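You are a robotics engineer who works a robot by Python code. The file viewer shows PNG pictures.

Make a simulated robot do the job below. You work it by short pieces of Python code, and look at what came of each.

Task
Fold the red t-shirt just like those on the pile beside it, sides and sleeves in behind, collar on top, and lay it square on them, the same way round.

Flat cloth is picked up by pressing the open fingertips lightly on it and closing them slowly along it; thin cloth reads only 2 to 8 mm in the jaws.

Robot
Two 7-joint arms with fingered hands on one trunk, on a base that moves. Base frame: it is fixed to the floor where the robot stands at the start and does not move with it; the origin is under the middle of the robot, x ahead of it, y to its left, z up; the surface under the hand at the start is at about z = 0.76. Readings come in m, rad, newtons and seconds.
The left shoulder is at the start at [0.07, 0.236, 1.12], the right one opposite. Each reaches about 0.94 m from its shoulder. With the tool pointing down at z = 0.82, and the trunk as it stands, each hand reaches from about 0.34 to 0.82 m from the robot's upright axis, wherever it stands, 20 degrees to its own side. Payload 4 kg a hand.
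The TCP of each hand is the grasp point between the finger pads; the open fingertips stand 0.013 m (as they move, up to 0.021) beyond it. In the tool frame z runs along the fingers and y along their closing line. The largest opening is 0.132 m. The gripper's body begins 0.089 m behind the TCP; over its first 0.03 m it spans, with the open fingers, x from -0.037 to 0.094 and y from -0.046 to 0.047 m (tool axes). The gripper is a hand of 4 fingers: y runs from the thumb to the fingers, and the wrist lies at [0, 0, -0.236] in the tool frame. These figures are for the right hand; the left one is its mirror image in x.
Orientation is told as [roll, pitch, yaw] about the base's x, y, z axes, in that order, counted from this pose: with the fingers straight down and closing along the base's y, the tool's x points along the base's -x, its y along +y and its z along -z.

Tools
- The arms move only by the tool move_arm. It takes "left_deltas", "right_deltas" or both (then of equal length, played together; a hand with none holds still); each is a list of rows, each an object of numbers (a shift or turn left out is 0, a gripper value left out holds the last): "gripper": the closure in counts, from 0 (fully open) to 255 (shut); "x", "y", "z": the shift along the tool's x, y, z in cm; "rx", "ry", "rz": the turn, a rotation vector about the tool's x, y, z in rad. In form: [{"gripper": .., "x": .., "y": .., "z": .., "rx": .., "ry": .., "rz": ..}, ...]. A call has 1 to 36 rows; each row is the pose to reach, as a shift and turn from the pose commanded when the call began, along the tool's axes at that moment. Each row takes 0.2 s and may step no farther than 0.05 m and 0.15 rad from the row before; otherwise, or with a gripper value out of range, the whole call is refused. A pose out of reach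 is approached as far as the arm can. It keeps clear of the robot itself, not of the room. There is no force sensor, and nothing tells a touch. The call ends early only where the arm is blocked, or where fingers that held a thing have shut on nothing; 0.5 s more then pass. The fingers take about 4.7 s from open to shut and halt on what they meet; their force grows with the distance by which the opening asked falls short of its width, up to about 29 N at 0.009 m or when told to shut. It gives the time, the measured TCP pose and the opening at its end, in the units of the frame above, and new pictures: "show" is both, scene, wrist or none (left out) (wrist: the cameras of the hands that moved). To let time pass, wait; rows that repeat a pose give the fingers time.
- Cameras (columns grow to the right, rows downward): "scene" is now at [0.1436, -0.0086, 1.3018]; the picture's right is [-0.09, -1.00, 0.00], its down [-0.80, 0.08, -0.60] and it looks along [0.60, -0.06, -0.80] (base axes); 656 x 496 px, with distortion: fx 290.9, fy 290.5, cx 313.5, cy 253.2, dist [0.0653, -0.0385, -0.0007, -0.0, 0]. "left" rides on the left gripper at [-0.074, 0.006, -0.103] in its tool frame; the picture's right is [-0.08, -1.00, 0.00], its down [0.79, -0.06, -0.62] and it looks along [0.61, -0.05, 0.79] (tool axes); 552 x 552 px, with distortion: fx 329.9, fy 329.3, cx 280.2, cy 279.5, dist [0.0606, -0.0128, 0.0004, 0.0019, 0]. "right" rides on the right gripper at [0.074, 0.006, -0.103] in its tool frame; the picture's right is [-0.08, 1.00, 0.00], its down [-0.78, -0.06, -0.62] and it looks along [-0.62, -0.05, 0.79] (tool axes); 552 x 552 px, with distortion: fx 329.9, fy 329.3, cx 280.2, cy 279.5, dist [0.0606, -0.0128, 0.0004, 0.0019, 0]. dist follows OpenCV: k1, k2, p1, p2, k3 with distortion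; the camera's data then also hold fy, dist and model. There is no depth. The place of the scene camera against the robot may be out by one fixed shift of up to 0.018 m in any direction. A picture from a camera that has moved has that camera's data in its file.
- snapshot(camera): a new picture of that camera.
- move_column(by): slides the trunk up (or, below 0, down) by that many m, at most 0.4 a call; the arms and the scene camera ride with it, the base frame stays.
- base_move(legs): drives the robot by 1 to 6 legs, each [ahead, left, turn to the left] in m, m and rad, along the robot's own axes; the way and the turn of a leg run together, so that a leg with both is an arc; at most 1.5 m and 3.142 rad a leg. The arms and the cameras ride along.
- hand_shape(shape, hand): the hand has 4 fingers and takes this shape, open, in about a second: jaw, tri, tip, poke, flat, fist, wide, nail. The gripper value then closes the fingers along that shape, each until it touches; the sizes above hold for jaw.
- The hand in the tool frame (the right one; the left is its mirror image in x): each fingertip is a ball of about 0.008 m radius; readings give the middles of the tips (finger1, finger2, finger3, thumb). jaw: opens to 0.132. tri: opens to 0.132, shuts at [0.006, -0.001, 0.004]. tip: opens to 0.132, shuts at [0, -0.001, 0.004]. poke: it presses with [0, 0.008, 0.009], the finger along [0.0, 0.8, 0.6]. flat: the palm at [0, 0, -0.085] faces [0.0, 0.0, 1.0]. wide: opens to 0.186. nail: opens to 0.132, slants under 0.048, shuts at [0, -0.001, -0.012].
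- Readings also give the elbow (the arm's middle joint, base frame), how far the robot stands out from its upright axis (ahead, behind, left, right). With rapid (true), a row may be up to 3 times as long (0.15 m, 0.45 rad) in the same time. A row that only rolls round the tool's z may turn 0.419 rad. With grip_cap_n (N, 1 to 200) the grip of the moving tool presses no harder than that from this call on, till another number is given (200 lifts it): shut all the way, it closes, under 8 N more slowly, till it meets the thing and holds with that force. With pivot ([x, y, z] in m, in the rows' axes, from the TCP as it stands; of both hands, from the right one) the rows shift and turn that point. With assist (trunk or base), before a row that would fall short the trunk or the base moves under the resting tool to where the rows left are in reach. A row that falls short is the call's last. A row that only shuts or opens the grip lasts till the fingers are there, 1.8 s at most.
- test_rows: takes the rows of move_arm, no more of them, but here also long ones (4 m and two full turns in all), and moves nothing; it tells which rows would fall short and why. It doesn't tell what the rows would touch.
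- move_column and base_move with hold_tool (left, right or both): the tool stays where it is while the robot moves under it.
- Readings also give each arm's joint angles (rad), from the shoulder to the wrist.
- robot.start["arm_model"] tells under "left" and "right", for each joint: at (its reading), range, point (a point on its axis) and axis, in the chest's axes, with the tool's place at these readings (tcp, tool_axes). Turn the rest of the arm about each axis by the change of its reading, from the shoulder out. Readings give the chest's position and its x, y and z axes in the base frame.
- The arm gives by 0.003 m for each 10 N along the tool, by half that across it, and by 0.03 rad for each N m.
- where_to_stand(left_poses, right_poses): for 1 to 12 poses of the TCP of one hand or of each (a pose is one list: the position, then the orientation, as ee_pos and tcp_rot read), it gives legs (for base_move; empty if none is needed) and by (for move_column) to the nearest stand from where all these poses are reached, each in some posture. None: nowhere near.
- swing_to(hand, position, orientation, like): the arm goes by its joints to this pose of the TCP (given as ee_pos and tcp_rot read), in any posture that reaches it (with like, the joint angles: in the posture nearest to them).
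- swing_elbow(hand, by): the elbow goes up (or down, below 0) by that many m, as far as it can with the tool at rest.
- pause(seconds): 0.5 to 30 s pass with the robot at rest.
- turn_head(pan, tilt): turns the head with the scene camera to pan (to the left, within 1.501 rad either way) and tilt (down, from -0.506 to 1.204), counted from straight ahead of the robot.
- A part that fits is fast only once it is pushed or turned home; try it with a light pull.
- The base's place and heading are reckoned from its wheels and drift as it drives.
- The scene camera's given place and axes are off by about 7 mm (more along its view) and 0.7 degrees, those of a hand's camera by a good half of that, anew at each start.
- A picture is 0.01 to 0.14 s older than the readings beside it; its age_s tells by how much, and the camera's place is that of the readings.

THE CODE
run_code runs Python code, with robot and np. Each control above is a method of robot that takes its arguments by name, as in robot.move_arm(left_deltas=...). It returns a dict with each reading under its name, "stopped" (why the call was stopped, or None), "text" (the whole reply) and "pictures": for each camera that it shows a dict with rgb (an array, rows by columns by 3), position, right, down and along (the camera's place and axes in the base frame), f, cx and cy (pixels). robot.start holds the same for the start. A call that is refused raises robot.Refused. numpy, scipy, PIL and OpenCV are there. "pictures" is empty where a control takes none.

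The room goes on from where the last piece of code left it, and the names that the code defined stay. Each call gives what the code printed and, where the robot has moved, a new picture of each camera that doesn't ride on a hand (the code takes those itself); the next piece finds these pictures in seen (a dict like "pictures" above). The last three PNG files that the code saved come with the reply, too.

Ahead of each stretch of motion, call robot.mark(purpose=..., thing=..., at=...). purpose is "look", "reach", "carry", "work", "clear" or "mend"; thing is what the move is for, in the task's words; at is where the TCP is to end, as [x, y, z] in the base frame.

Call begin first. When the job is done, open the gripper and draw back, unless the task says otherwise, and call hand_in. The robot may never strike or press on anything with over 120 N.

Request:
begin()

```text
The code runs in /workdir/runs/start0.
t: 0.0
left_ee_pos: [0.5256, 0.1981, 0.9843]
left_tcp_rot: [0.003, -0.007, 0.004]
left_finger_gap: 0.1318
left_shape: jaw
left_fingertips: [[-0.0229, 0.0743, 0.0043], [-0.0005, 0.0742, 0.0049], [0.0238, 0.0737, 0.0056], [-0.0003, -0.0764, 0.0043]]
left_joint angles: [2.389, 0.529, -2.204, 1.794, -1.26, 0.621, -1.998]
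left_elbow: [0.297, 0.389, 1.3358]
right_ee_pos: [0.4411, -0.2032, 1.0658]
right_tcp_rot: [-0.003, 0.01, -0.005]
right_finger_gap: 0.1318
right_shape: jaw
right_fingertips: [[0.023, 0.0744, 0.0049], [-0.0004, 0.0738, 0.0043], [-0.0236, 0.0736, 0.0049], [0.0006, -0.076, 0.0034]]
right_joint angles: [2.698, 0.585, -2.229, 1.995, -1.292, 0.84, 1.218]
right_elbow: [0.2171, -0.4071, 1.386]
trunk travel left (down, up): [-0.6, 0.34]
robot x, y, heading: [0.002, -0.0019, -0.002]
stands out: [0.62, 0.29, 0.47, 0.49]
chest position: [0.0039, 0.0001, 1.1202]
chest axes: [[1.0, 0.0, -0.0032], [0.0, 1.0, 0.0], [0.0032, 0.0, 1.0]]
head pan, tilt: [-0.094, 0.927]
at 0 s; pictures: scene
```

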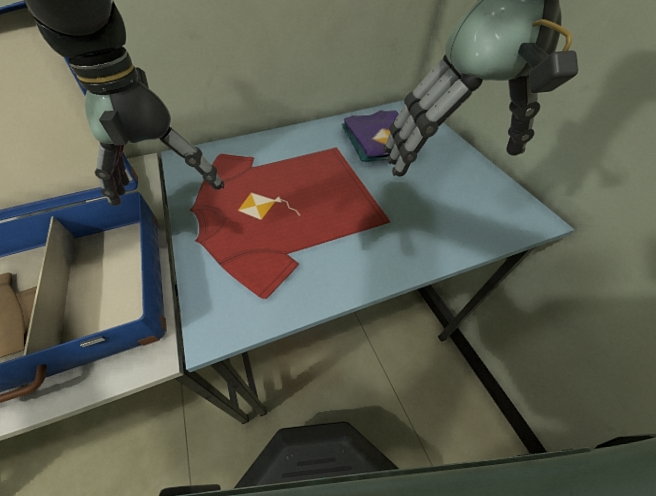

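```python
import numpy as np, cv2, json
from PIL import Image
print(robot.start.keys())
print(robot.start['text'] if 'text' in robot.start else '')
pics={}
for c in ['scene','left','right']:
    r=robot.snapshot(camera=c)
    print(r.keys(), r['text'])
    p=r['pictures'][c]
    pics[c]=p
    print({k:v for k,v in p.items() if k!='rgb'})
    im=Image.fromarray(p['rgb'])
    im.resize((im.width*2,im.height*2),Image.LANCZOS).save(f'{c}0.png')
print(robot.start['arm_model'])
```

```text
dict_keys(['stopped', 'text', 't', 'left_ee_pos', 'left_tcp_rot', 'left_finger_gap', 'left_shape', 'left_fingertips', 'left_joint angles', 'left_elbow', 'right_ee_pos', 'right_tcp_rot', 'right_finger_gap', 'right_shape', 'right_fingertips', 'right_joint angles', 'right_elbow', 'trunk travel left (down, up)', 'robot x, y, heading', 'stands out', 'chest position', 'chest axes', 'head pan, tilt', 'pictures', 'arm_model'])
t: 0.0
left_ee_pos: [0.5256, 0.1981, 0.9843]
left_tcp_rot: [0.003, -0.007, 0.004]
left_finger_gap: 0.1318
left_shape: jaw
left_fingertips: [[-0.0229, 0.0743, 0.0043], [-0.0005, 0.0742, 0.0049], [0.0238, 0.0737, 0.0056], [-0.0003, -0.0764, 0.0043]]
left_joint angles: [2.389, 0.529, -2.204, 1.794, -1.26, 0.621, -1.998]
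left_elbow: [0.297, 0.389, 1.3358]
right_ee_pos: [0.4411, -0.2032, 1.0658]
right_tcp_rot: [-0.003, 0.01, -0.005]
right_finger_gap: 0.1318
right_shape: jaw
right_fingertips: [[0.023, 0.0744, 0.0049], [-0.0004, 0.0738, 0.0043], [-0.0236, 0.0736, 0.0049], [0.0006, -0.076, 0.0034]]
right_joint angles: [2.698, 0.585, -2.229, 1.995, -1.292, 0.84, 1.218]
right_elbow: [0.2171, -0.4071, 1.386]
trunk travel left (down, up): [-0.6, 0.34]
robot x, y, heading: [0.002, -0.0019, -0.002]
stands out: [0.62, 0.29, 0.47, 0.49]
chest position: [0.0039, 0.0001, 1.1202]
chest axes: [[1.0, 0.0, -0.0032], [0.0, 1.0, 0.0], [0.0032, 0.0, 1.0]]
head pan, tilt: [-0.094, 0.927]
dict_keys(['stopped', 'text', 'taken', 'pictures']) taken
{'position': array([ 0.1436, -0.0086,  1.3018]), 'right': array([-9.430e-02, -9.955e-01,  3.000e-04]), 'down': array([-0.7975,  0.0754, -0.5986]), 'along': array([ 0.5959, -0.0567, -0.8011]), 'f': 290.9, 'cx': 313.5, 'cy': 253.2, 'fy': 290.5, 'dist': array([ 0.0653, -0.0385, -0.0007, -0.    ,  0.    ]), 'model': 'radial', 'age_s': 0.023}
dict_keys(['stopped', 'text', 'taken', 'pictures']) taken
{'position': array([0.5968, 0.2038, 1.0885]), 'right': array([ 0.0796, -0.9968, -0.0019]), 'down': array([-0.7898, -0.0643,  0.6101]), 'along': array([-0.6083, -0.047 , -0.7923]), 'f': 329.9, 'cx': 280.2, 'cy': 279.5, 'fy': 329.3, 'dist': array([ 0.0606, -0.0128,  0.0004,  0.0019,  0.    ]), 'model': 'radial', 'age_s': 0.043}
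dict_keys(['stopped', 'text', 'taken', 'pictures']) taken
{'position': array([ 0.3681, -0.1984,  1.1697]), 'right': array([ 0.083 ,  0.9966, -0.0036]), 'down': array([ 0.7903, -0.0637,  0.6094]), 'along': array([ 0.6071, -0.0534, -0.7929]), 'f': 329.9, 'cx': 280.2, 'cy': 279.5, 'fy': 329.3, 'dist': array([ 0.0606, -0.0128,  0.0004,  0.0019,  0.    ]), 'model': 'radial', 'age_s': 0.018}
{'left': {'at': [2.38901, 0.52918, -2.20418, 1.79455, -1.26013, 0.62081, -1.99858], 'range': [[-1.15192, 2.96706], [-0.40143, 2.56563], [-2.56563, 2.56563], [0.03491, 2.51327], [-1.46608, 1.46608], [-2.00713, 2.00713], [-3.00197, 3.00197]], 'point': [[0.0664, 0.1623, 0.0005], [0.0664, 0.2356, 0.0005], [0.1277, 0.2882, 0.0663], [0.293, 0.3891, 0.2167], [0.4735, 0.1782, 0.1673], [0.5158, 0.1975, 0.1041], [0.5166, 0.1976, 0.0491]], 'axis': [[0.0, -1.0, 0.0], [-0.7321, 0.0, 0.6811], [-0.588, -0.5049, -0.632], [0.3866, 0.5109, -0.7678], [-0.731, -0.3379, -0.5929], [-0.4172, 0.9088, -0.0035], [-0.014, -0.0026, 0.9999]], 'slides': [False, False, False, False, False, False, False], 'tcp': [0.5192, 0.1981, -0.1323], 'tool_axes': [[-0.9999, -0.0027, -0.014], [-0.0027, 1.0, 0.0025], [0.014, 0.0026, -0.9999]]}, 'right': {'at': [2.69845, 0.58469, -2.22896, 1.99474, -1.29242, 0.84003, 1.21789], 'range': [[-1.15192, 2.96706], [-0.40143, 2.56563], [-2.56563, 2.56563], [0.03491, 2.51327], [-1.46608, 1.46608], [-2.00713, 2.00713], [-3.00197, 3.00197]], 'point': [[0.0664, -0.1622, 0.0005], [0.0664, -0.2355, 0.0005], [0.1034, -0.293, 0.0791], [0.213, -0.4065, 0.2668], [0.3806, -0.1817, 0.2375], [0.4351, -0.2023, 0.185], [0.4349, -0.2025, 0.13]], 'axis': [[0.0, -1.0, 0.0], [0.9048, 0.0, -0.4259], [0.3551, -0.5519, 0.7545], [-0.572, 0.5101, 0.6424], [0.6279, -0.2317, 0.743], [0.3503, 0.9366, -0.004], [-0.0036,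 -0.0029, -1.0]], 'slides': [False, False, False, False, False, False, False], 'tcp': [0.4343, -0.203, -0.0513], 'tool_axes': [[-1.0, 0.005, 0.0036], [0.005, 1.0, -0.0029], [-0.0036, -0.0029, -1.0]]}}
at 0 s; pictures: scene0.png, left0.png, right0.png
```

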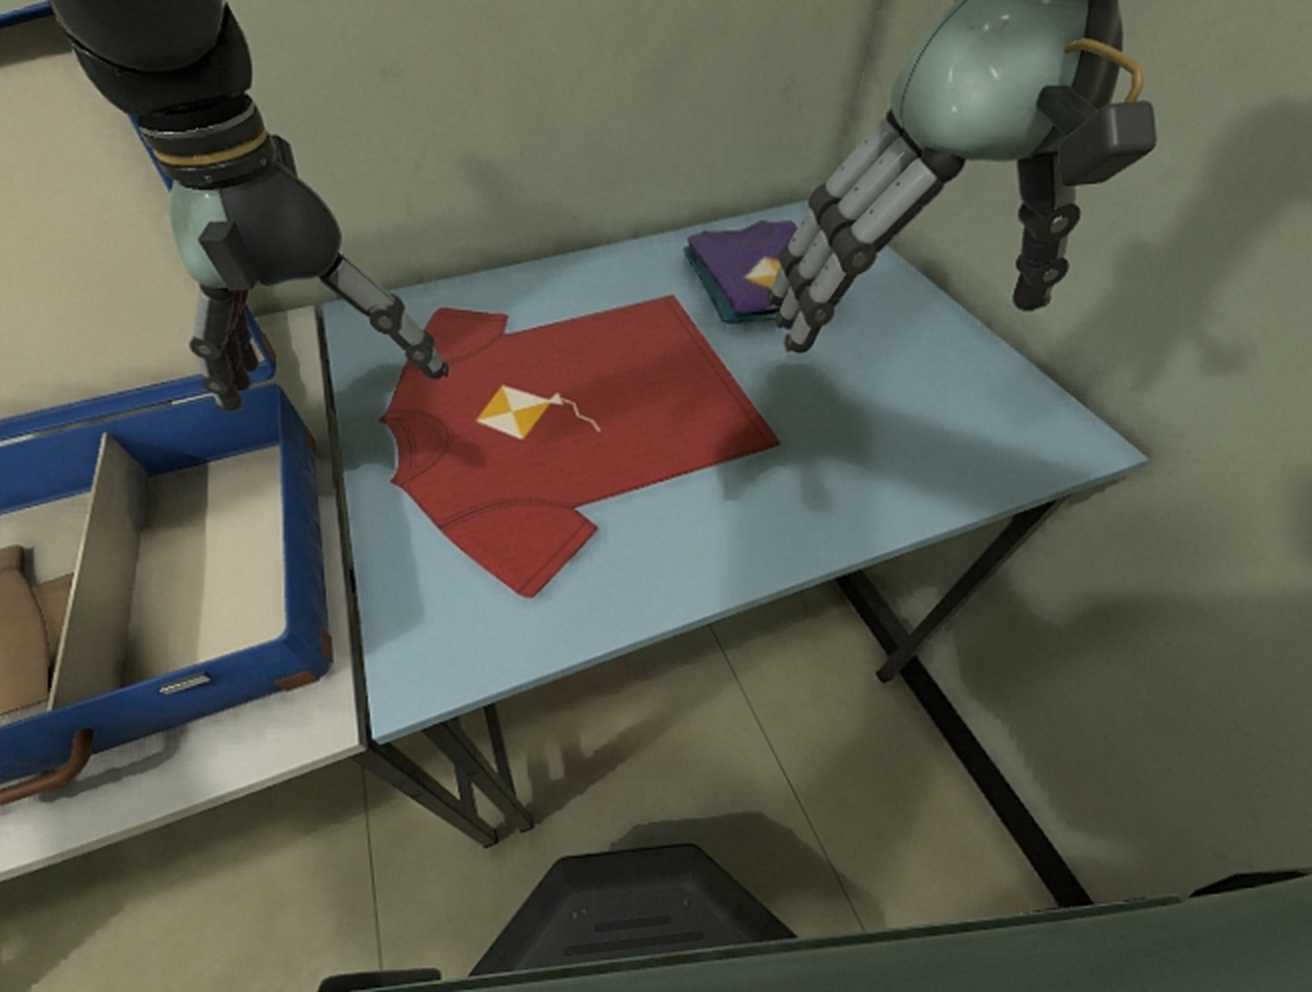

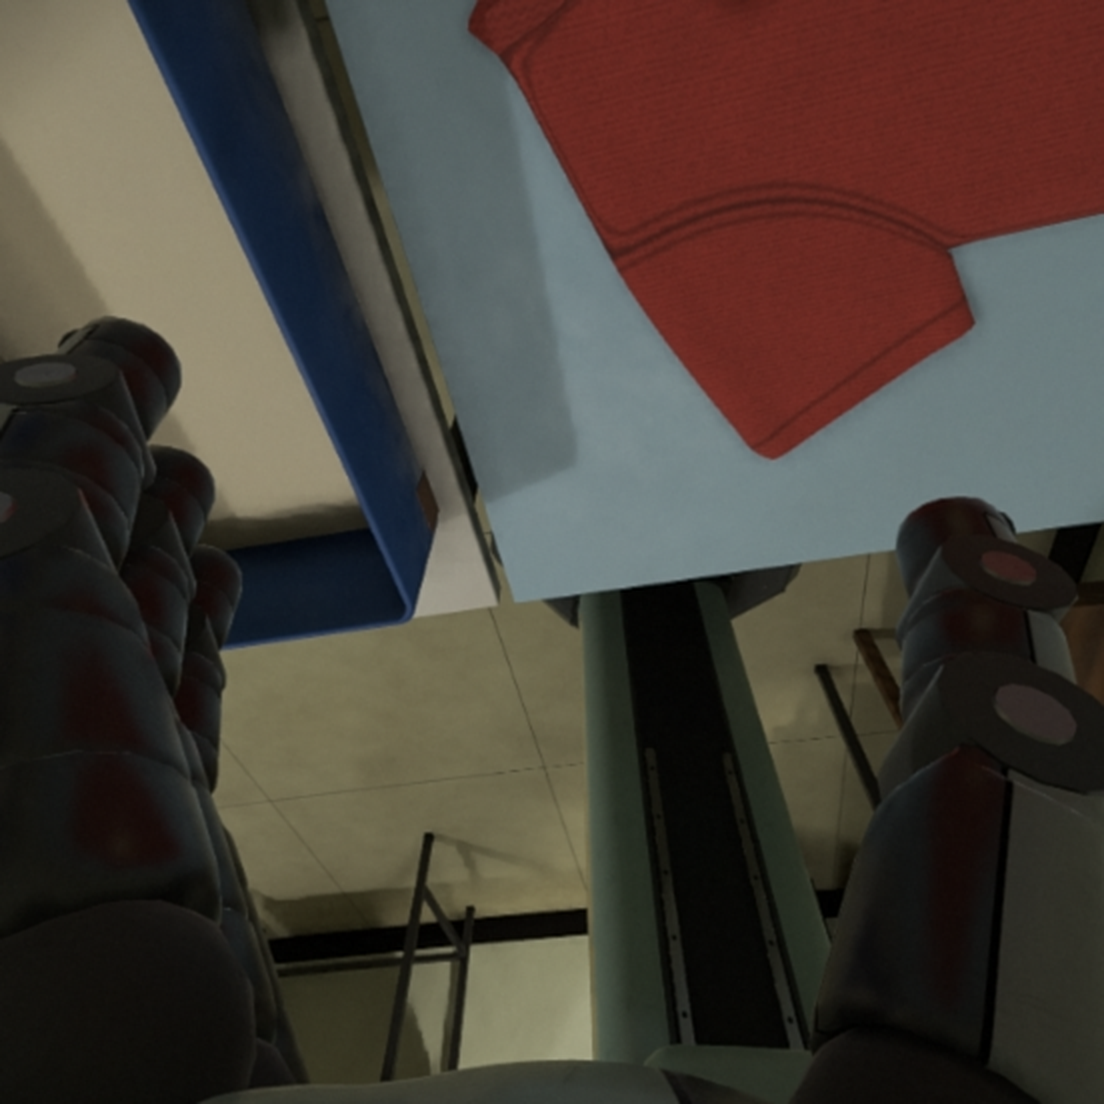

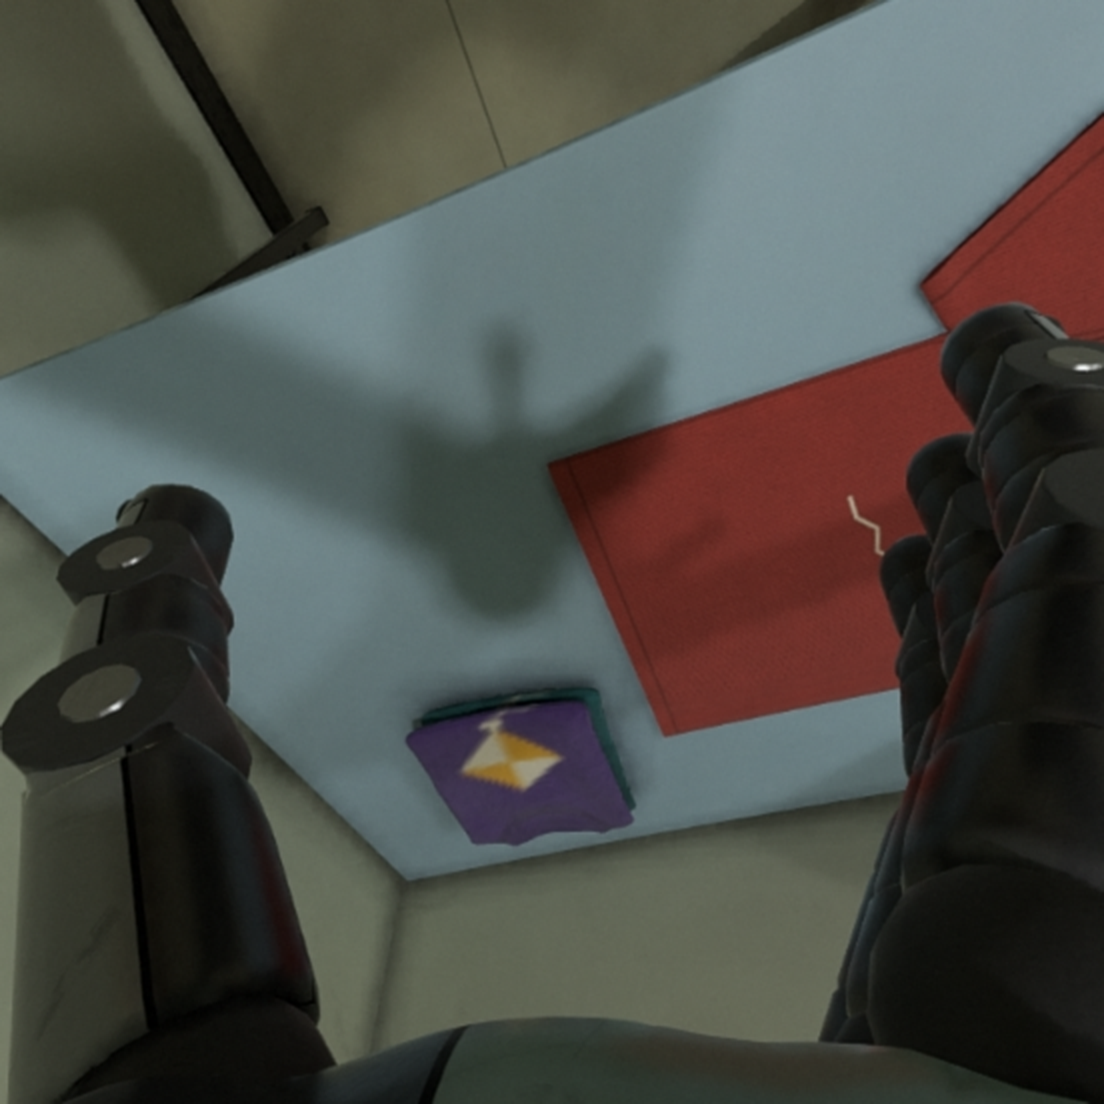

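```python
def K_of(p): return np.array([[p['f'],0,p['cx']],[0,p.get('fy',p['f']),p['cy']],[0,0,1.]])
def Rc(p):
    R=np.array([p['right'],p['down'],p['along']],float)
    u,s,vt=np.linalg.svd(R); return u@vt
def proj(p,P):
    P=np.asarray(P,float).reshape(-1,3)
    Q=(P-p['position'])@Rc(p).T
    x=Q[:,0]/Q[:,2]; y=Q[:,1]/Q[:,2]
    k1,k2,p1,p2,k3=p['dist']
    r2=x*x+y*y
    d=1+k1*r2+k2*r2**2+k3*r2**3
    xd=x*d+2*p1*x*y+p2*(r2+2*x*x); yd=y*d+p1*(r2+2*y*y)+2*p2*x*y
    uv=np.c_[p['f']*xd+p['cx'],p['fy']*yd+p['cy']]
    uv[(Q[:,2]<=0.01)|(r2>2.6)]=-1000
    return uv
def ray(p,uv):
    uv=np.asarray(uv,float).reshape(-1,1,2)
    n=cv2.undistortPointsIter(uv,K_of(p),np.array(p['dist'],float),None,None,(cv2.TERM_CRITERIA_COUNT|cv2.TERM_CRITERIA_EPS,50,1e-9)).reshape(-1,2)
    d=np.c_[n,np.ones(len(n))]@Rc(p)
    return d/np.linalg.norm(d,axis=1,keepdims=True)
def onz(p,uv,z=0.76):
    d=ray(p,uv); t=(z-p['position'][2])/d[:,2]
    return p['position']+d*t[:,None]
def ortho(p,z=0.76,xr=(0.2,1.1),yr=(-0.75,0.45),res=0.001,grid=0.05,name=None):
    xs=np.arange(xr[1],xr[0],-res); ys=np.arange(yr[1],yr[0],-res)
    X,Y=np.meshgrid(xs,ys,indexing='ij')
    uv=proj(p,np.c_[X.ravel(),Y.ravel(),np.full(X.size,z)]).astype(np.float32)
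    im=cv2.remap(p['rgb'],uv[:,0].reshape(X.shape),uv[:,1].reshape(X.shape),cv2.INTER_CUBIC)
    im=np.ascontiguousarray(im)
    if grid:
        ov=im.copy()
        for x in np.arange(np.ceil(xr[0]/grid)*grid,xr[1],grid):
            r=int(round((xr[1]-x)/res)); cv2.line(ov,(0,r),(im.shape[1],r),(255,255,255),1)
        for y in np.arange(np.ceil(yr[0]/grid)*grid,yr[1],grid):
            c=int(round((yr[1]-y)/res)); cv2.line(ov,(c,0),(c,im.shape[0]),(255,255,255),1)
        im=cv2.addWeighted(ov,0.25,im,0.75,0)
        for x in np.arange(np.ceil(xr[0]/grid)*grid,xr[1],grid):
            r=int(round((xr[1]-x)/res)); cv2.putText(im,f'{x:.2f}',(2,r-2),0,0.4,(255,255,0),1)
        for y in np.arange(np.ceil(yr[0]/grid)*grid,yr[1],grid):
            c=int(round((yr[1]-y)/res)); cv2.putText(im,f'{y:.2f}',(c+1,12),0,0.4,(255,255,0),1)
    if name: Image.fromarray(im).save(name)
    return im
for c in pics: ortho(pics[c],name=f'o_{c}.png')
```

```text
at 0 s; pictures: o_scene.png, o_left.png, o_right.png
```

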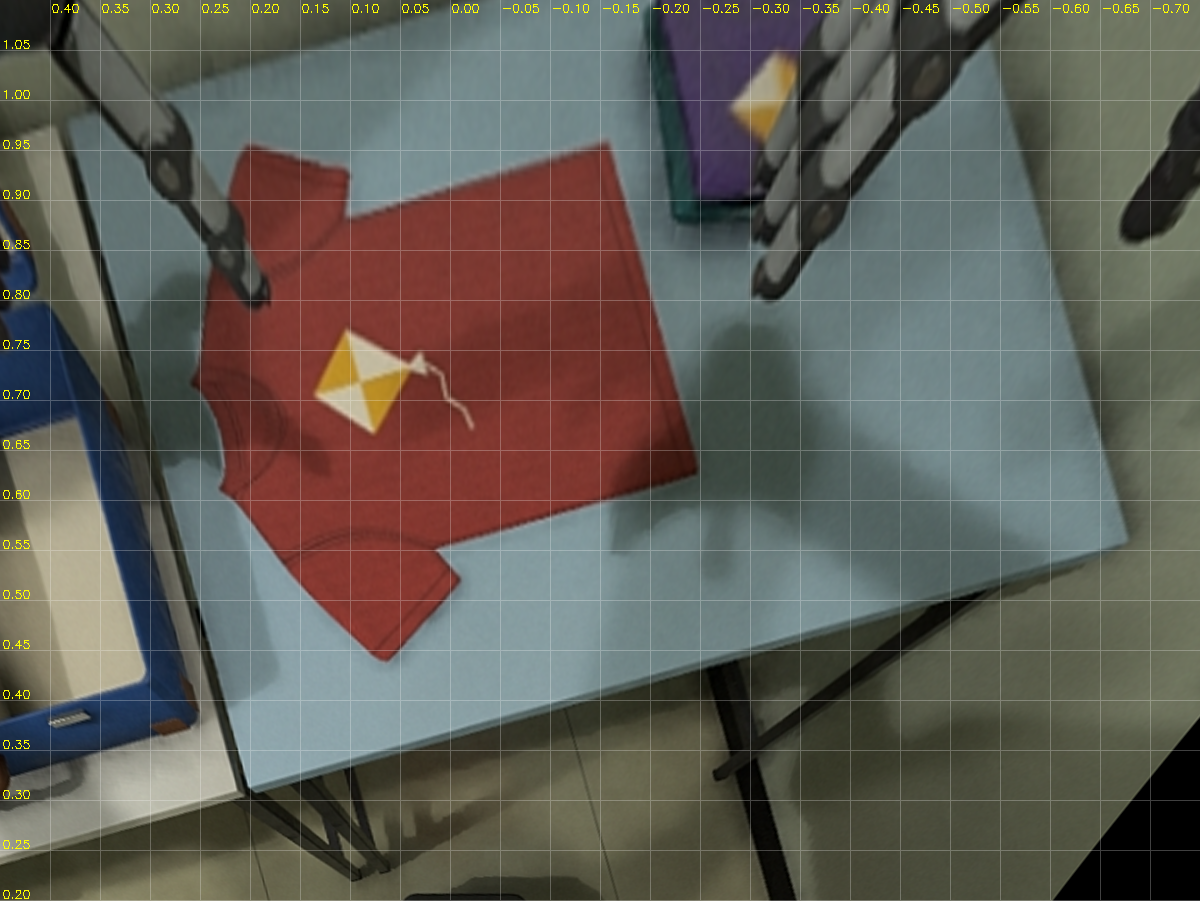

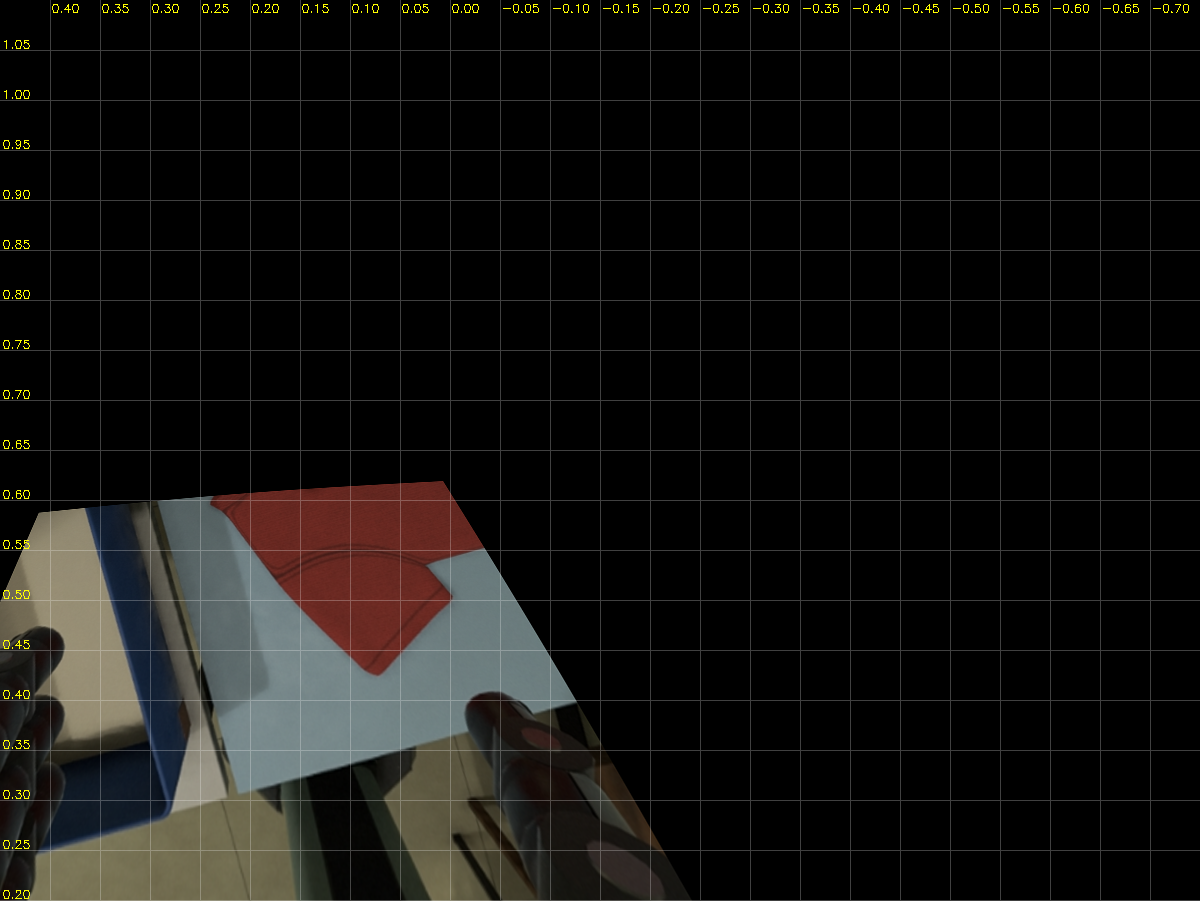

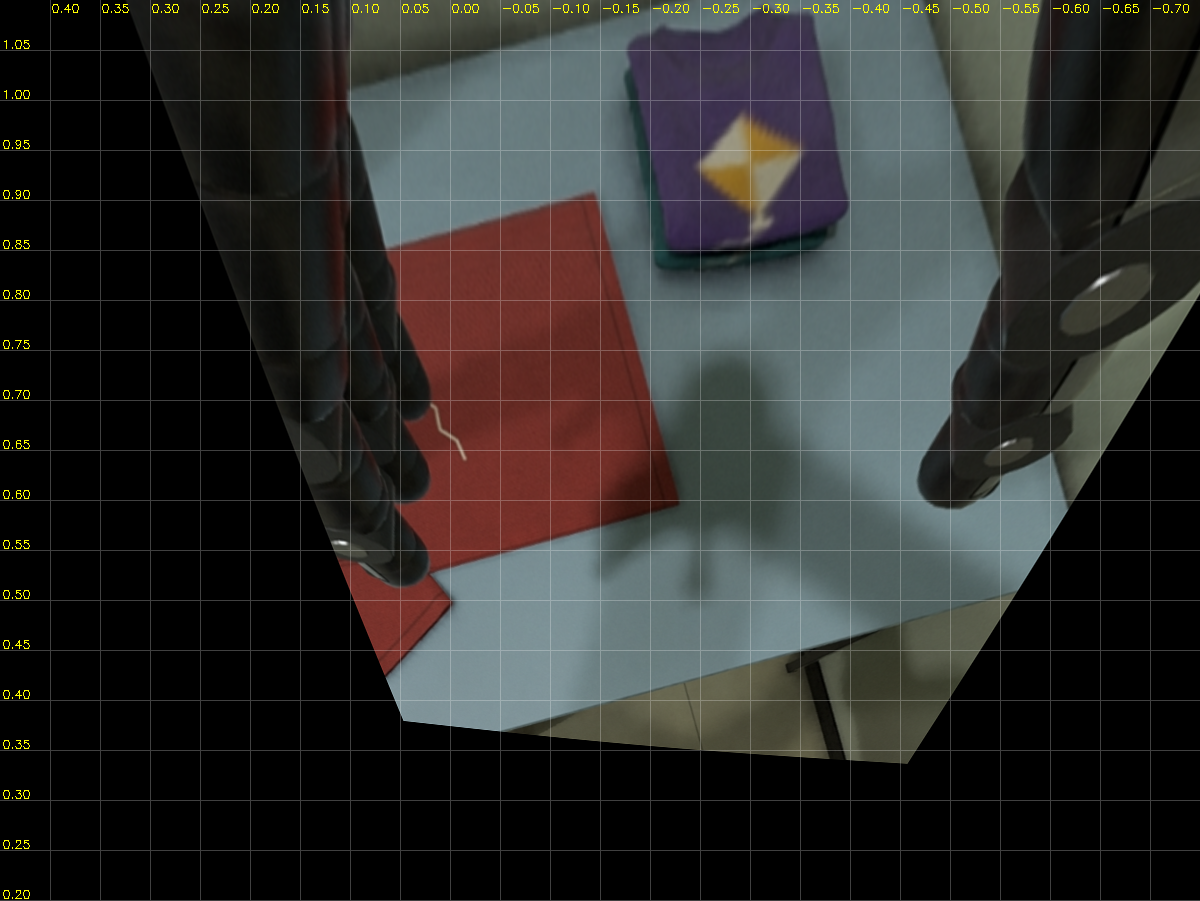

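```python
def crop(p,u0,v0,u1,v1,s,name,gain=1.0,grid=20):
    im=p['rgb'][v0:v1,u0:u1].astype(np.float32)
    im=np.clip(255*(im/255)**(1/gain),0,255).astype(np.uint8)
    im=cv2.resize(im,None,fx=s,fy=s,interpolation=cv2.INTER_CUBIC)
    if grid:
        for u in range((u0//grid+1)*grid,u1,grid):
            c=int((u-u0+0.5)*s); cv2.line(im,(c,0),(c,8),(255,255,0),1); cv2.putText(im,str(u),(c-10,20),0,0.4,(255,255,0),1)
        for v in range((v0//grid+1)*grid,v1,grid):
            r=int((v-v0+0.5)*s); cv2.line(im,(0,r),(8,r),(255,255,0),1); cv2.putText(im,str(v),(10,r+4),0,0.4,(255,255,0),1)
    Image.fromarray(im).save(name)
crop(pics['right'],190,330,330,440,8,'a.png',1.5)
crop(pics['scene'],330,95,420,175,12,'b.png',1.5)
crop(pics['scene'],170,130,410,310,5,'c.png',1.3)
```

```text
at 0 s; pictures: a.png, b.png, c.png
```

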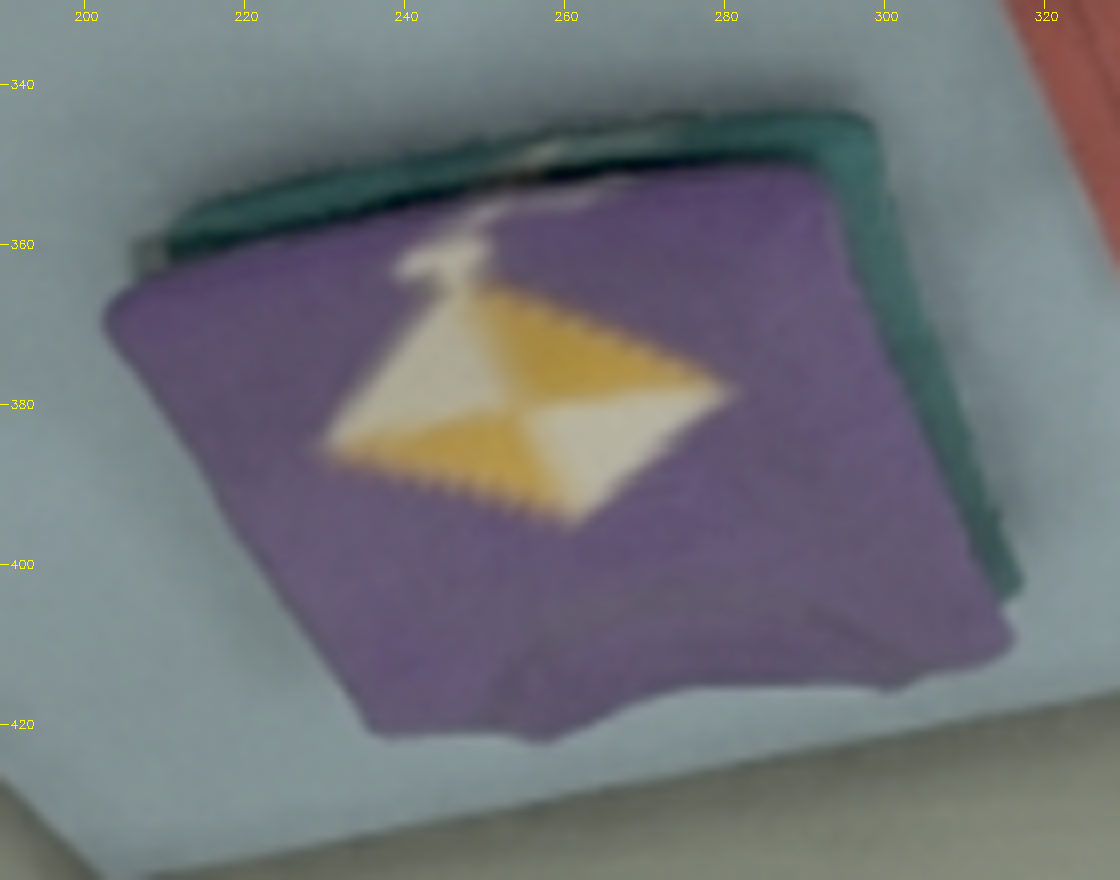

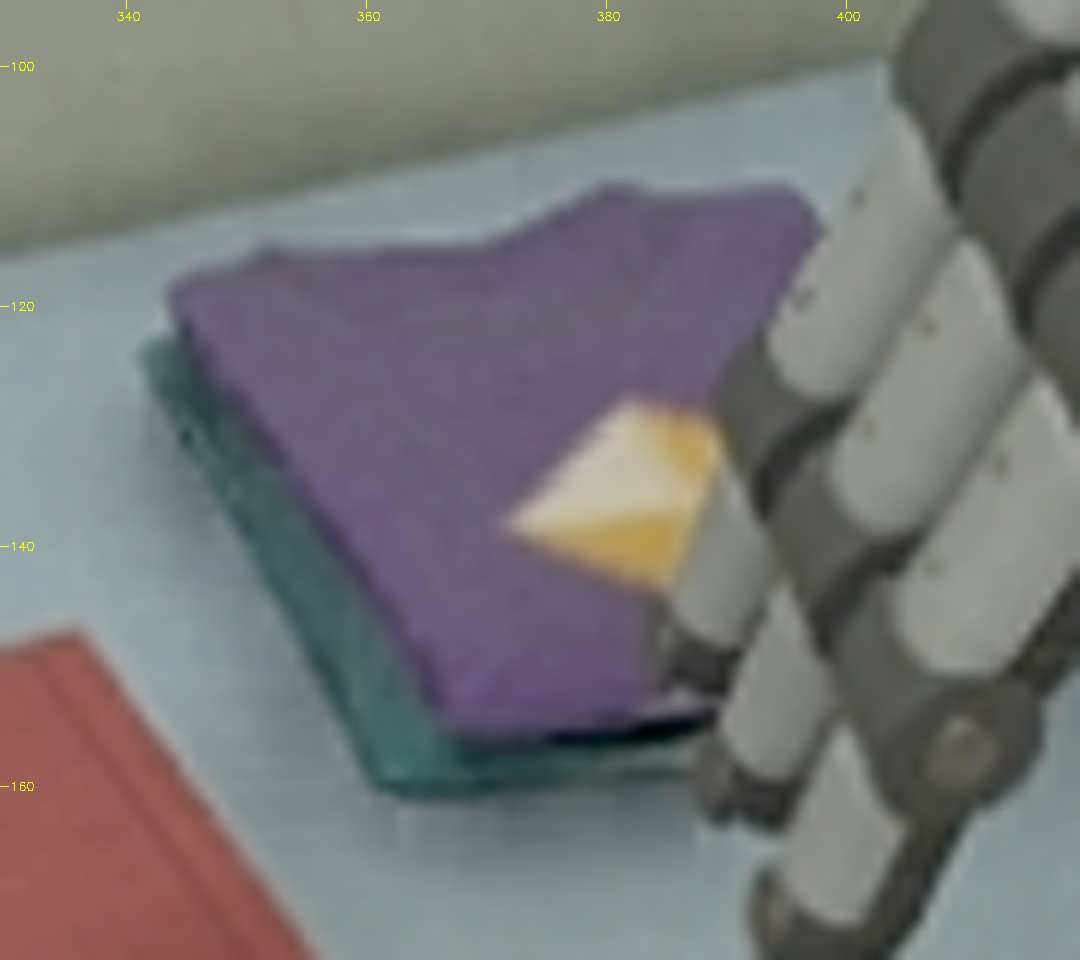

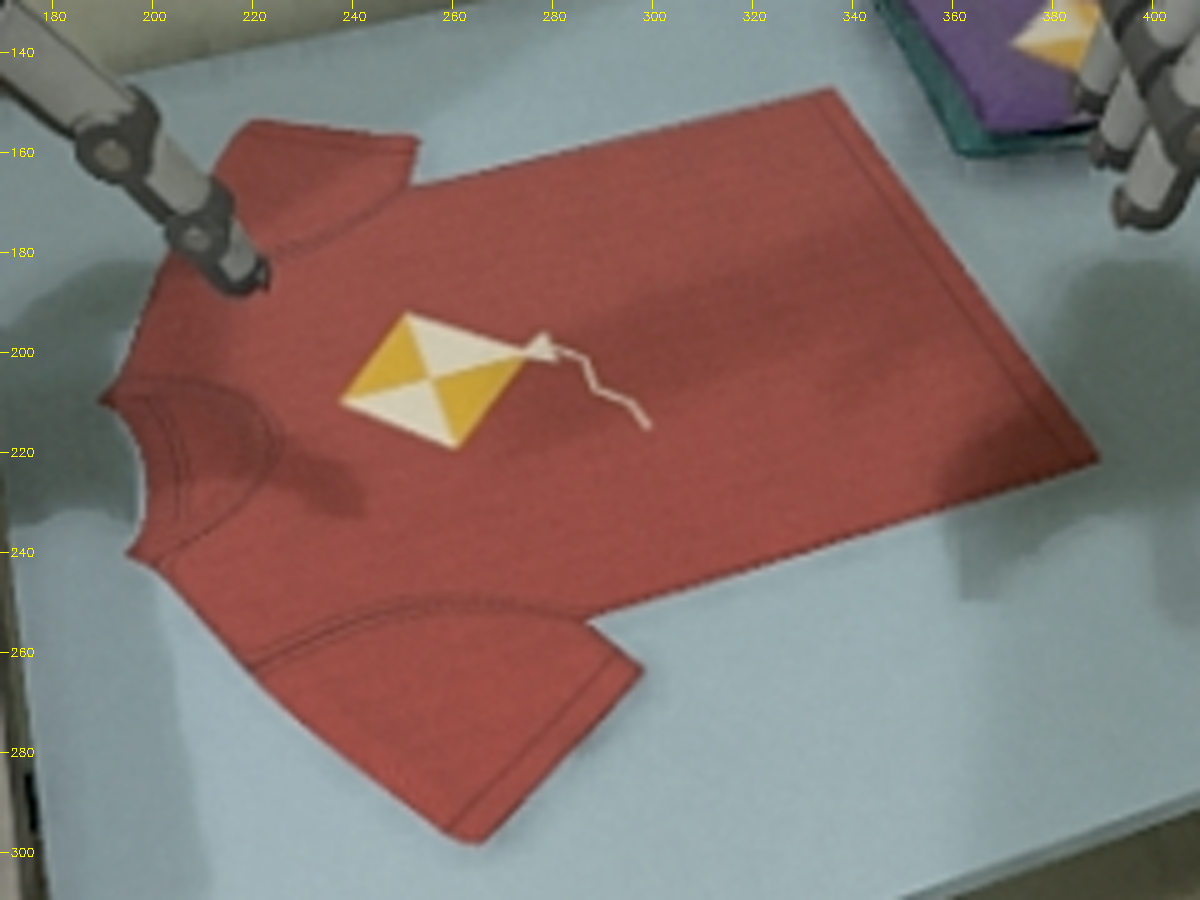

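```python
from scipy.optimize import least_squares
from scipy.spatial.transform import Rotation as Rot
obs={'hemN':{'scene':(389.5,221.3),'right':(273.7,231.7)},
'hemF':{'scene':(336.1,147.1),'right':(332.2,368.2)},
'pitN':{'scene':(286.9,253.9),'right':(472.7,165.7),'left':(475.2,124.2)},
'slN':{'scene':(298.3,263.7),'right':(460.2,142.7),'left':(486.7,160.7)},
'tipN':{'scene':(264.1,298.5),'left':(385.7,229.2)},
'colN':{'scene':(194.9,240.1),'left':(233.7,13.2)},
'tail':{'scene':(299.5,215.1),'right':(424.7,247.7)},
'tabNL':{'scene':(187.7,369.5),'left':(256.2,300.7)},
'kL':{'scene':(371.7,138),'right':(281.5,378.5)},
'kT':{'scene':(382,127.7),'right':(261,395.3)},
}
names=list(obs); cams=['scene','left','right']
def corr(p,d):
    q=dict(p); R=Rc(p); 
    q['position']=p['position']+d[:3]@R
    R2=Rot.from_rotvec(d[3:]).as_matrix()@R
    q['right'],q['down'],q['along']=R2
    return q
def unpack(x):
    cs={c:corr(pics[c],x[6*i:6*i+6]) for i,c in enumerate(cams)}
    z,zp=x[18],x[19]
    P={n:np.array([x[20+2*j],x[21+2*j],zp if n[0]=='k' else (z if n.startswith('tab') else z+0.003)]) for j,n in enumerate(names)}
    return cs,P
def res(x):
    cs,P=unpack(x); r=[]
    for n in names:
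        for c,uv in obs[n].items(): r+=list((proj(cs[c],P[n])[0]-uv)/0.7)
    r+=list(x[0:3]/0.012)+list(x[3:6]/0.009)
    for i in (1,2): r+=list(x[6*i:6*i+3]/0.004)+list(x[6*i+3:6*i+6]/0.007)
    r.append((x[18]-0.76)/0.02)
    return np.array(r)
x0=np.r_[np.zeros(18),0.76,0.79,np.concatenate([onz(pics['scene'],obs[n]['scene'])[0,:2] for n in names])]
s=least_squares(res,x0); print(s.cost, s.x[:20].round(4))
cov=np.linalg.inv(s.jac.T@s.jac); print(np.sqrt(np.diag(cov))[:20].round(4))
cs,P=unpack(s.x)
for n in P: print(n,P[n].round(4))
CORR={c:s.x[6*i:6*i+6].copy() for i,c in enumerate(cams)}
ZT=s.x[18]
ortho(cs['scene'],z=ZT+0.003,xr=(0.25,1.2),name='a.png')
ortho(cs['right'],z=s.x[19],xr=(0.7,1.15),yr=(-0.5,-0.05),res=0.0005,name='b.png')
```

```text
11.887975405598784 [-6.800e-03  7.000e-03  2.300e-03  1.320e-02  7.300e-03 -9.600e-03
  6.000e-04 -1.200e-03  4.200e-03  2.200e-03  3.600e-03  3.700e-03
  1.000e-04  4.500e-03 -2.700e-03  4.000e-03 -2.600e-03 -1.800e-03
  7.564e-01  7.952e-01]
[0.0055 0.0051 0.0055 0.006  0.0063 0.0051 0.0036 0.0035 0.0033 0.0061
 0.006  0.0057 0.0037 0.0033 0.0033 0.0054 0.006  0.0053 0.0059 0.0098]
hemN [ 0.6039 -0.2276  0.7594]
hemF [ 0.9224 -0.1409  0.7594]
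pitN [0.5336 0.0262 0.7594]
slN [0.5038 0.0024 0.7594]
tipN [0.4247 0.0757 0.7594]
colN [0.5944 0.2405 0.7594]
tail [ 0.6495 -0.0098  0.7594]
tabNL [0.3031 0.213  0.7564]
kL [ 0.8991 -0.2406  0.7952]
kT [ 0.9492 -0.2846  0.7952]
at 0 s; pictures: a.png, b.png
```

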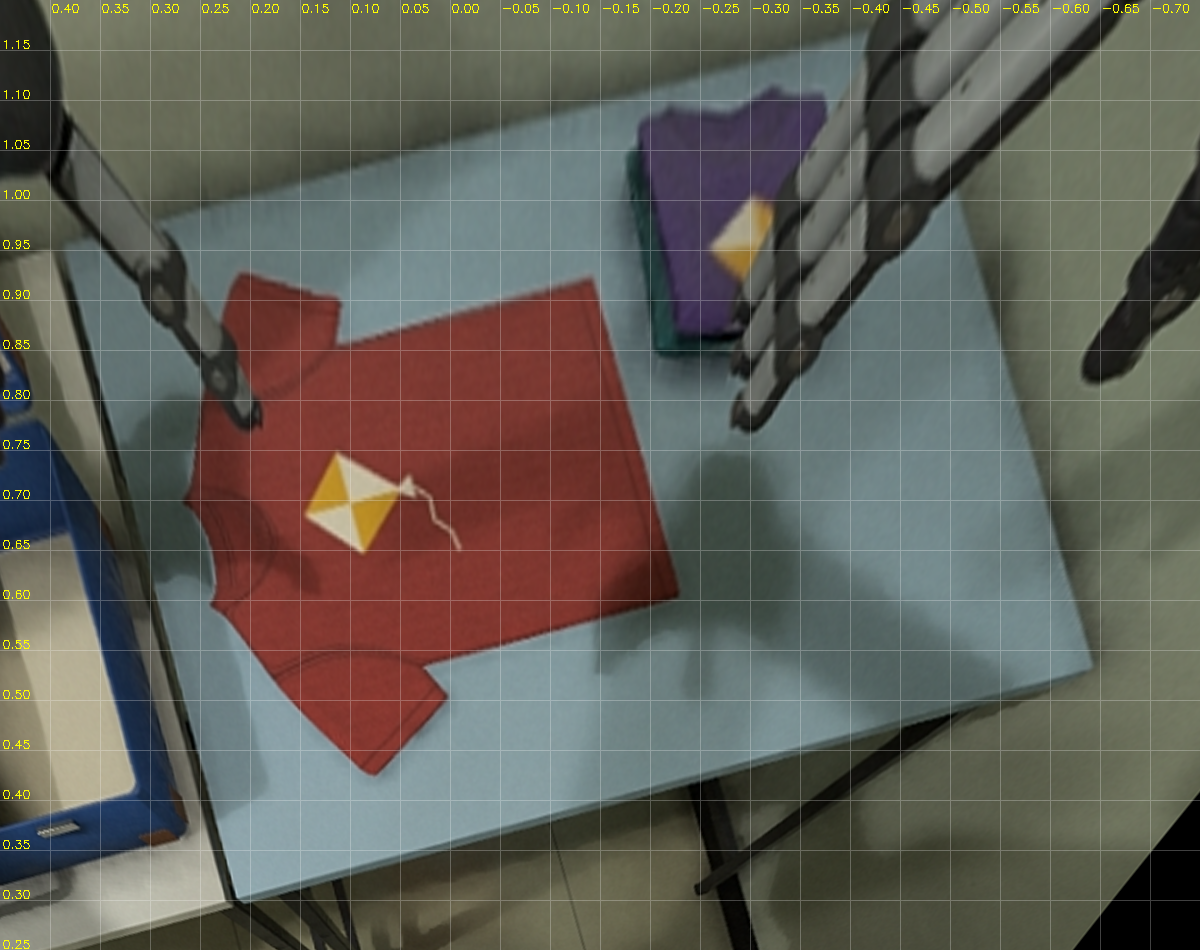

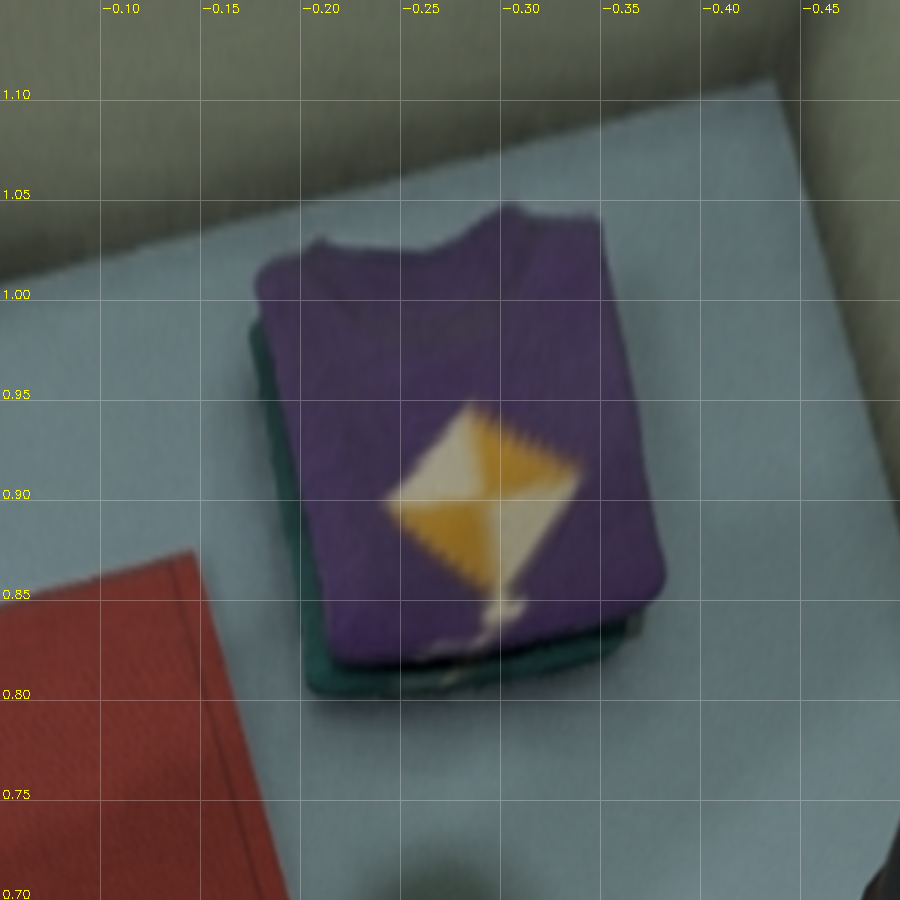

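```python
S=cs['scene']; Lc=cs['left']; Rr=cs['right']
NL=onz(S,(187.7,369.5),ZT)[0]; NR=onz(S,(573.2,229.2),ZT)[0]
eu=(NR-NL); print(np.linalg.norm(eu)); eu/=np.linalg.norm(eu); ev=np.cross([0,0,1],eu)
O=np.array([NL[0],NL[1],0]); TH=np.arctan2(ev[1],ev[0]); print(O,eu,ev,np.degrees(TH))
def T(P):
    P=np.asarray(P,float); d=P-O; return np.stack([d@eu,d@ev,d[...,2]],-1)
def W(q):
    q=np.asarray(q,float); return O+q[...,0:1]*eu+q[...,1:2]*ev+q[...,2:3]*np.array([0,0,1.])
def tri(*a):
    A=np.zeros((3,3));b=np.zeros(3)
    for p,uv in a:
        d=ray(p,uv)[0]; M=np.eye(3)-np.outer(d,d); A+=M;b+=M@p['position']
    X=np.linalg.solve(A,b)
    return X,[np.linalg.norm(proj(p,X)[0]-uv).round(1) for p,uv in a]
for n,uv in dict(hemN=(389.5,221.3),hemF=(336.1,147.1),pitN=(286.9,253.9),slN=(298.3,263.7),tipN=(264.1,298.5),colN=(194.9,240.1),colF=(189.1,209.5),pitF=(251.7,166.5),slF=(253.3,157.1),tipF=(219.9,153.5),shN=(219.5,263),neckN=(201,243),kiteB=(274.5,200.3),kiteT=(237.5,209.7)).items():
    print(n,T(onz(S,uv,ZT+0.003)[0]).round(3))
print('robot',T([0,0,0]))
X,e=tri((S,(142.5,320)),(Lc,(204.5,307.5))); print('case near top corner',T(X),e)
zc=X[2]
print('case far top corner',T(onz(S,(139,193),zc)))
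print('case rim left cam',T(onz(Lc,[(68,0),(140,160)],zc)))
print('far table',T(onz(S,[(162,151),(400,101)],ZT)),T(onz(Rr,(203,440),ZT)))
print('baseboard',T(onz(S,[(418,291),(532,452)],0)),T(onz(Rr,[(68,0),(133,113)],0)))
for a,b in [((445,5),(198,470)),((432,60),(190,515))]:
    d1=ray(S,a)[0][:2];d2=ray(Rr,b)[0][:2]
    t=np.linalg.solve(np.c_[d1,-d2],(Rr['position']-S['position'])[:2]); print('corner',T(np.r_[S['position'][:2]+t[0]*d1,0]), [T(S['position']+ray(S,a)[0]*k) for k in (0.9,1.1,1.3)])
print('base front',T(onz(S,[(280,429),(347,422)],0.3)),onz(S,[(280,429),(347,422)],0.3))
print('legs',T(onz(S,[(245,422),(263,414),(443,338)],0)))
crop(pics['scene'],0,0,330,260,4,'a.png',1.5)
crop(pics['scene'],370,0,656,200,4,'b.png',1.5)
crop(pics['scene'],150,250,600,496,3,'c.png',1.8)
```

```text
0.8869421038815395
[0.301871  0.2113249 0.       ] [ 0.26313762 -0.96475831  0.        ] [ 0.96475831  0.26313762 -0.        ] 15.256318951158113
hemN [0.504 0.177 0.759]
hemF [0.504 0.505 0.759]
pitN [0.239 0.175 0.759]
slN [0.254 0.14  0.759]
tipN [0.161 0.084 0.759]
colN [0.05  0.291 0.759]
colF [0.05  0.398 0.759]
pitF [0.24  0.509 0.759]
slF [0.255 0.55  0.759]
tipF [0.166 0.603 0.759]
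shN [0.092 0.205 0.759]
neckN [0.062 0.277 0.759]
kiteB [0.262 0.352 0.759]
kiteT [0.164 0.353 0.759]
robot [ 0.12444384 -0.34684008  0.        ]
case near top corner [-0.03349709  0.07397537  0.84020655] [np.float64(0.6), np.float64(0.9)]
case far top corner [[-0.03013523  0.39822843  0.84020655]]
case rim left cam [[-0.03080926  0.30854371  0.84020655]
 [-0.03118873  0.22153837  0.84020655]]
far table [[0.00554368 0.68103957 0.75637044]
 [0.82351906 0.67214747 0.75637044]] [[0.88213014 0.67642538 0.75637044]]
baseboard [[ 0.88539579  0.26678997  0.        ]
 [ 0.9001356  -0.43822865  0.        ]] [[ 0.93337418 -0.25960517  0.        ]
 [ 0.93661382  0.02046836  0.        ]]
corner [0.78773083 0.53416439 0.        ] [array([0.72401052, 0.4580893 , 1.08191188]), array([0.84875601, 0.60702178, 1.03439683]), array([0.9735015 , 0.75595426, 0.98688179])]
corner [0.75863319 0.49085332 0.        ] [array([0.70909424, 0.43242174, 0.98591037]), array([0.830525  , 0.57565031, 0.91706166]), array([0.95195577, 0.71887888, 0.84821295])]
base front [[ 0.09397017 -0.08754196  0.3       ]
 [ 0.28297516 -0.1412257   0.3       ]] [[ 0.24214125  0.09763082  0.3       ]
 [ 0.24008374 -0.09883954  0.3       ]]
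legs [[-0.04514145  0.0203631   0.        ]
 [ 0.02585893  0.0211723   0.        ]
 [ 0.85614037  0.02447953  0.        ]]
at 0 s; pictures: a.png, b.png, c.png
```

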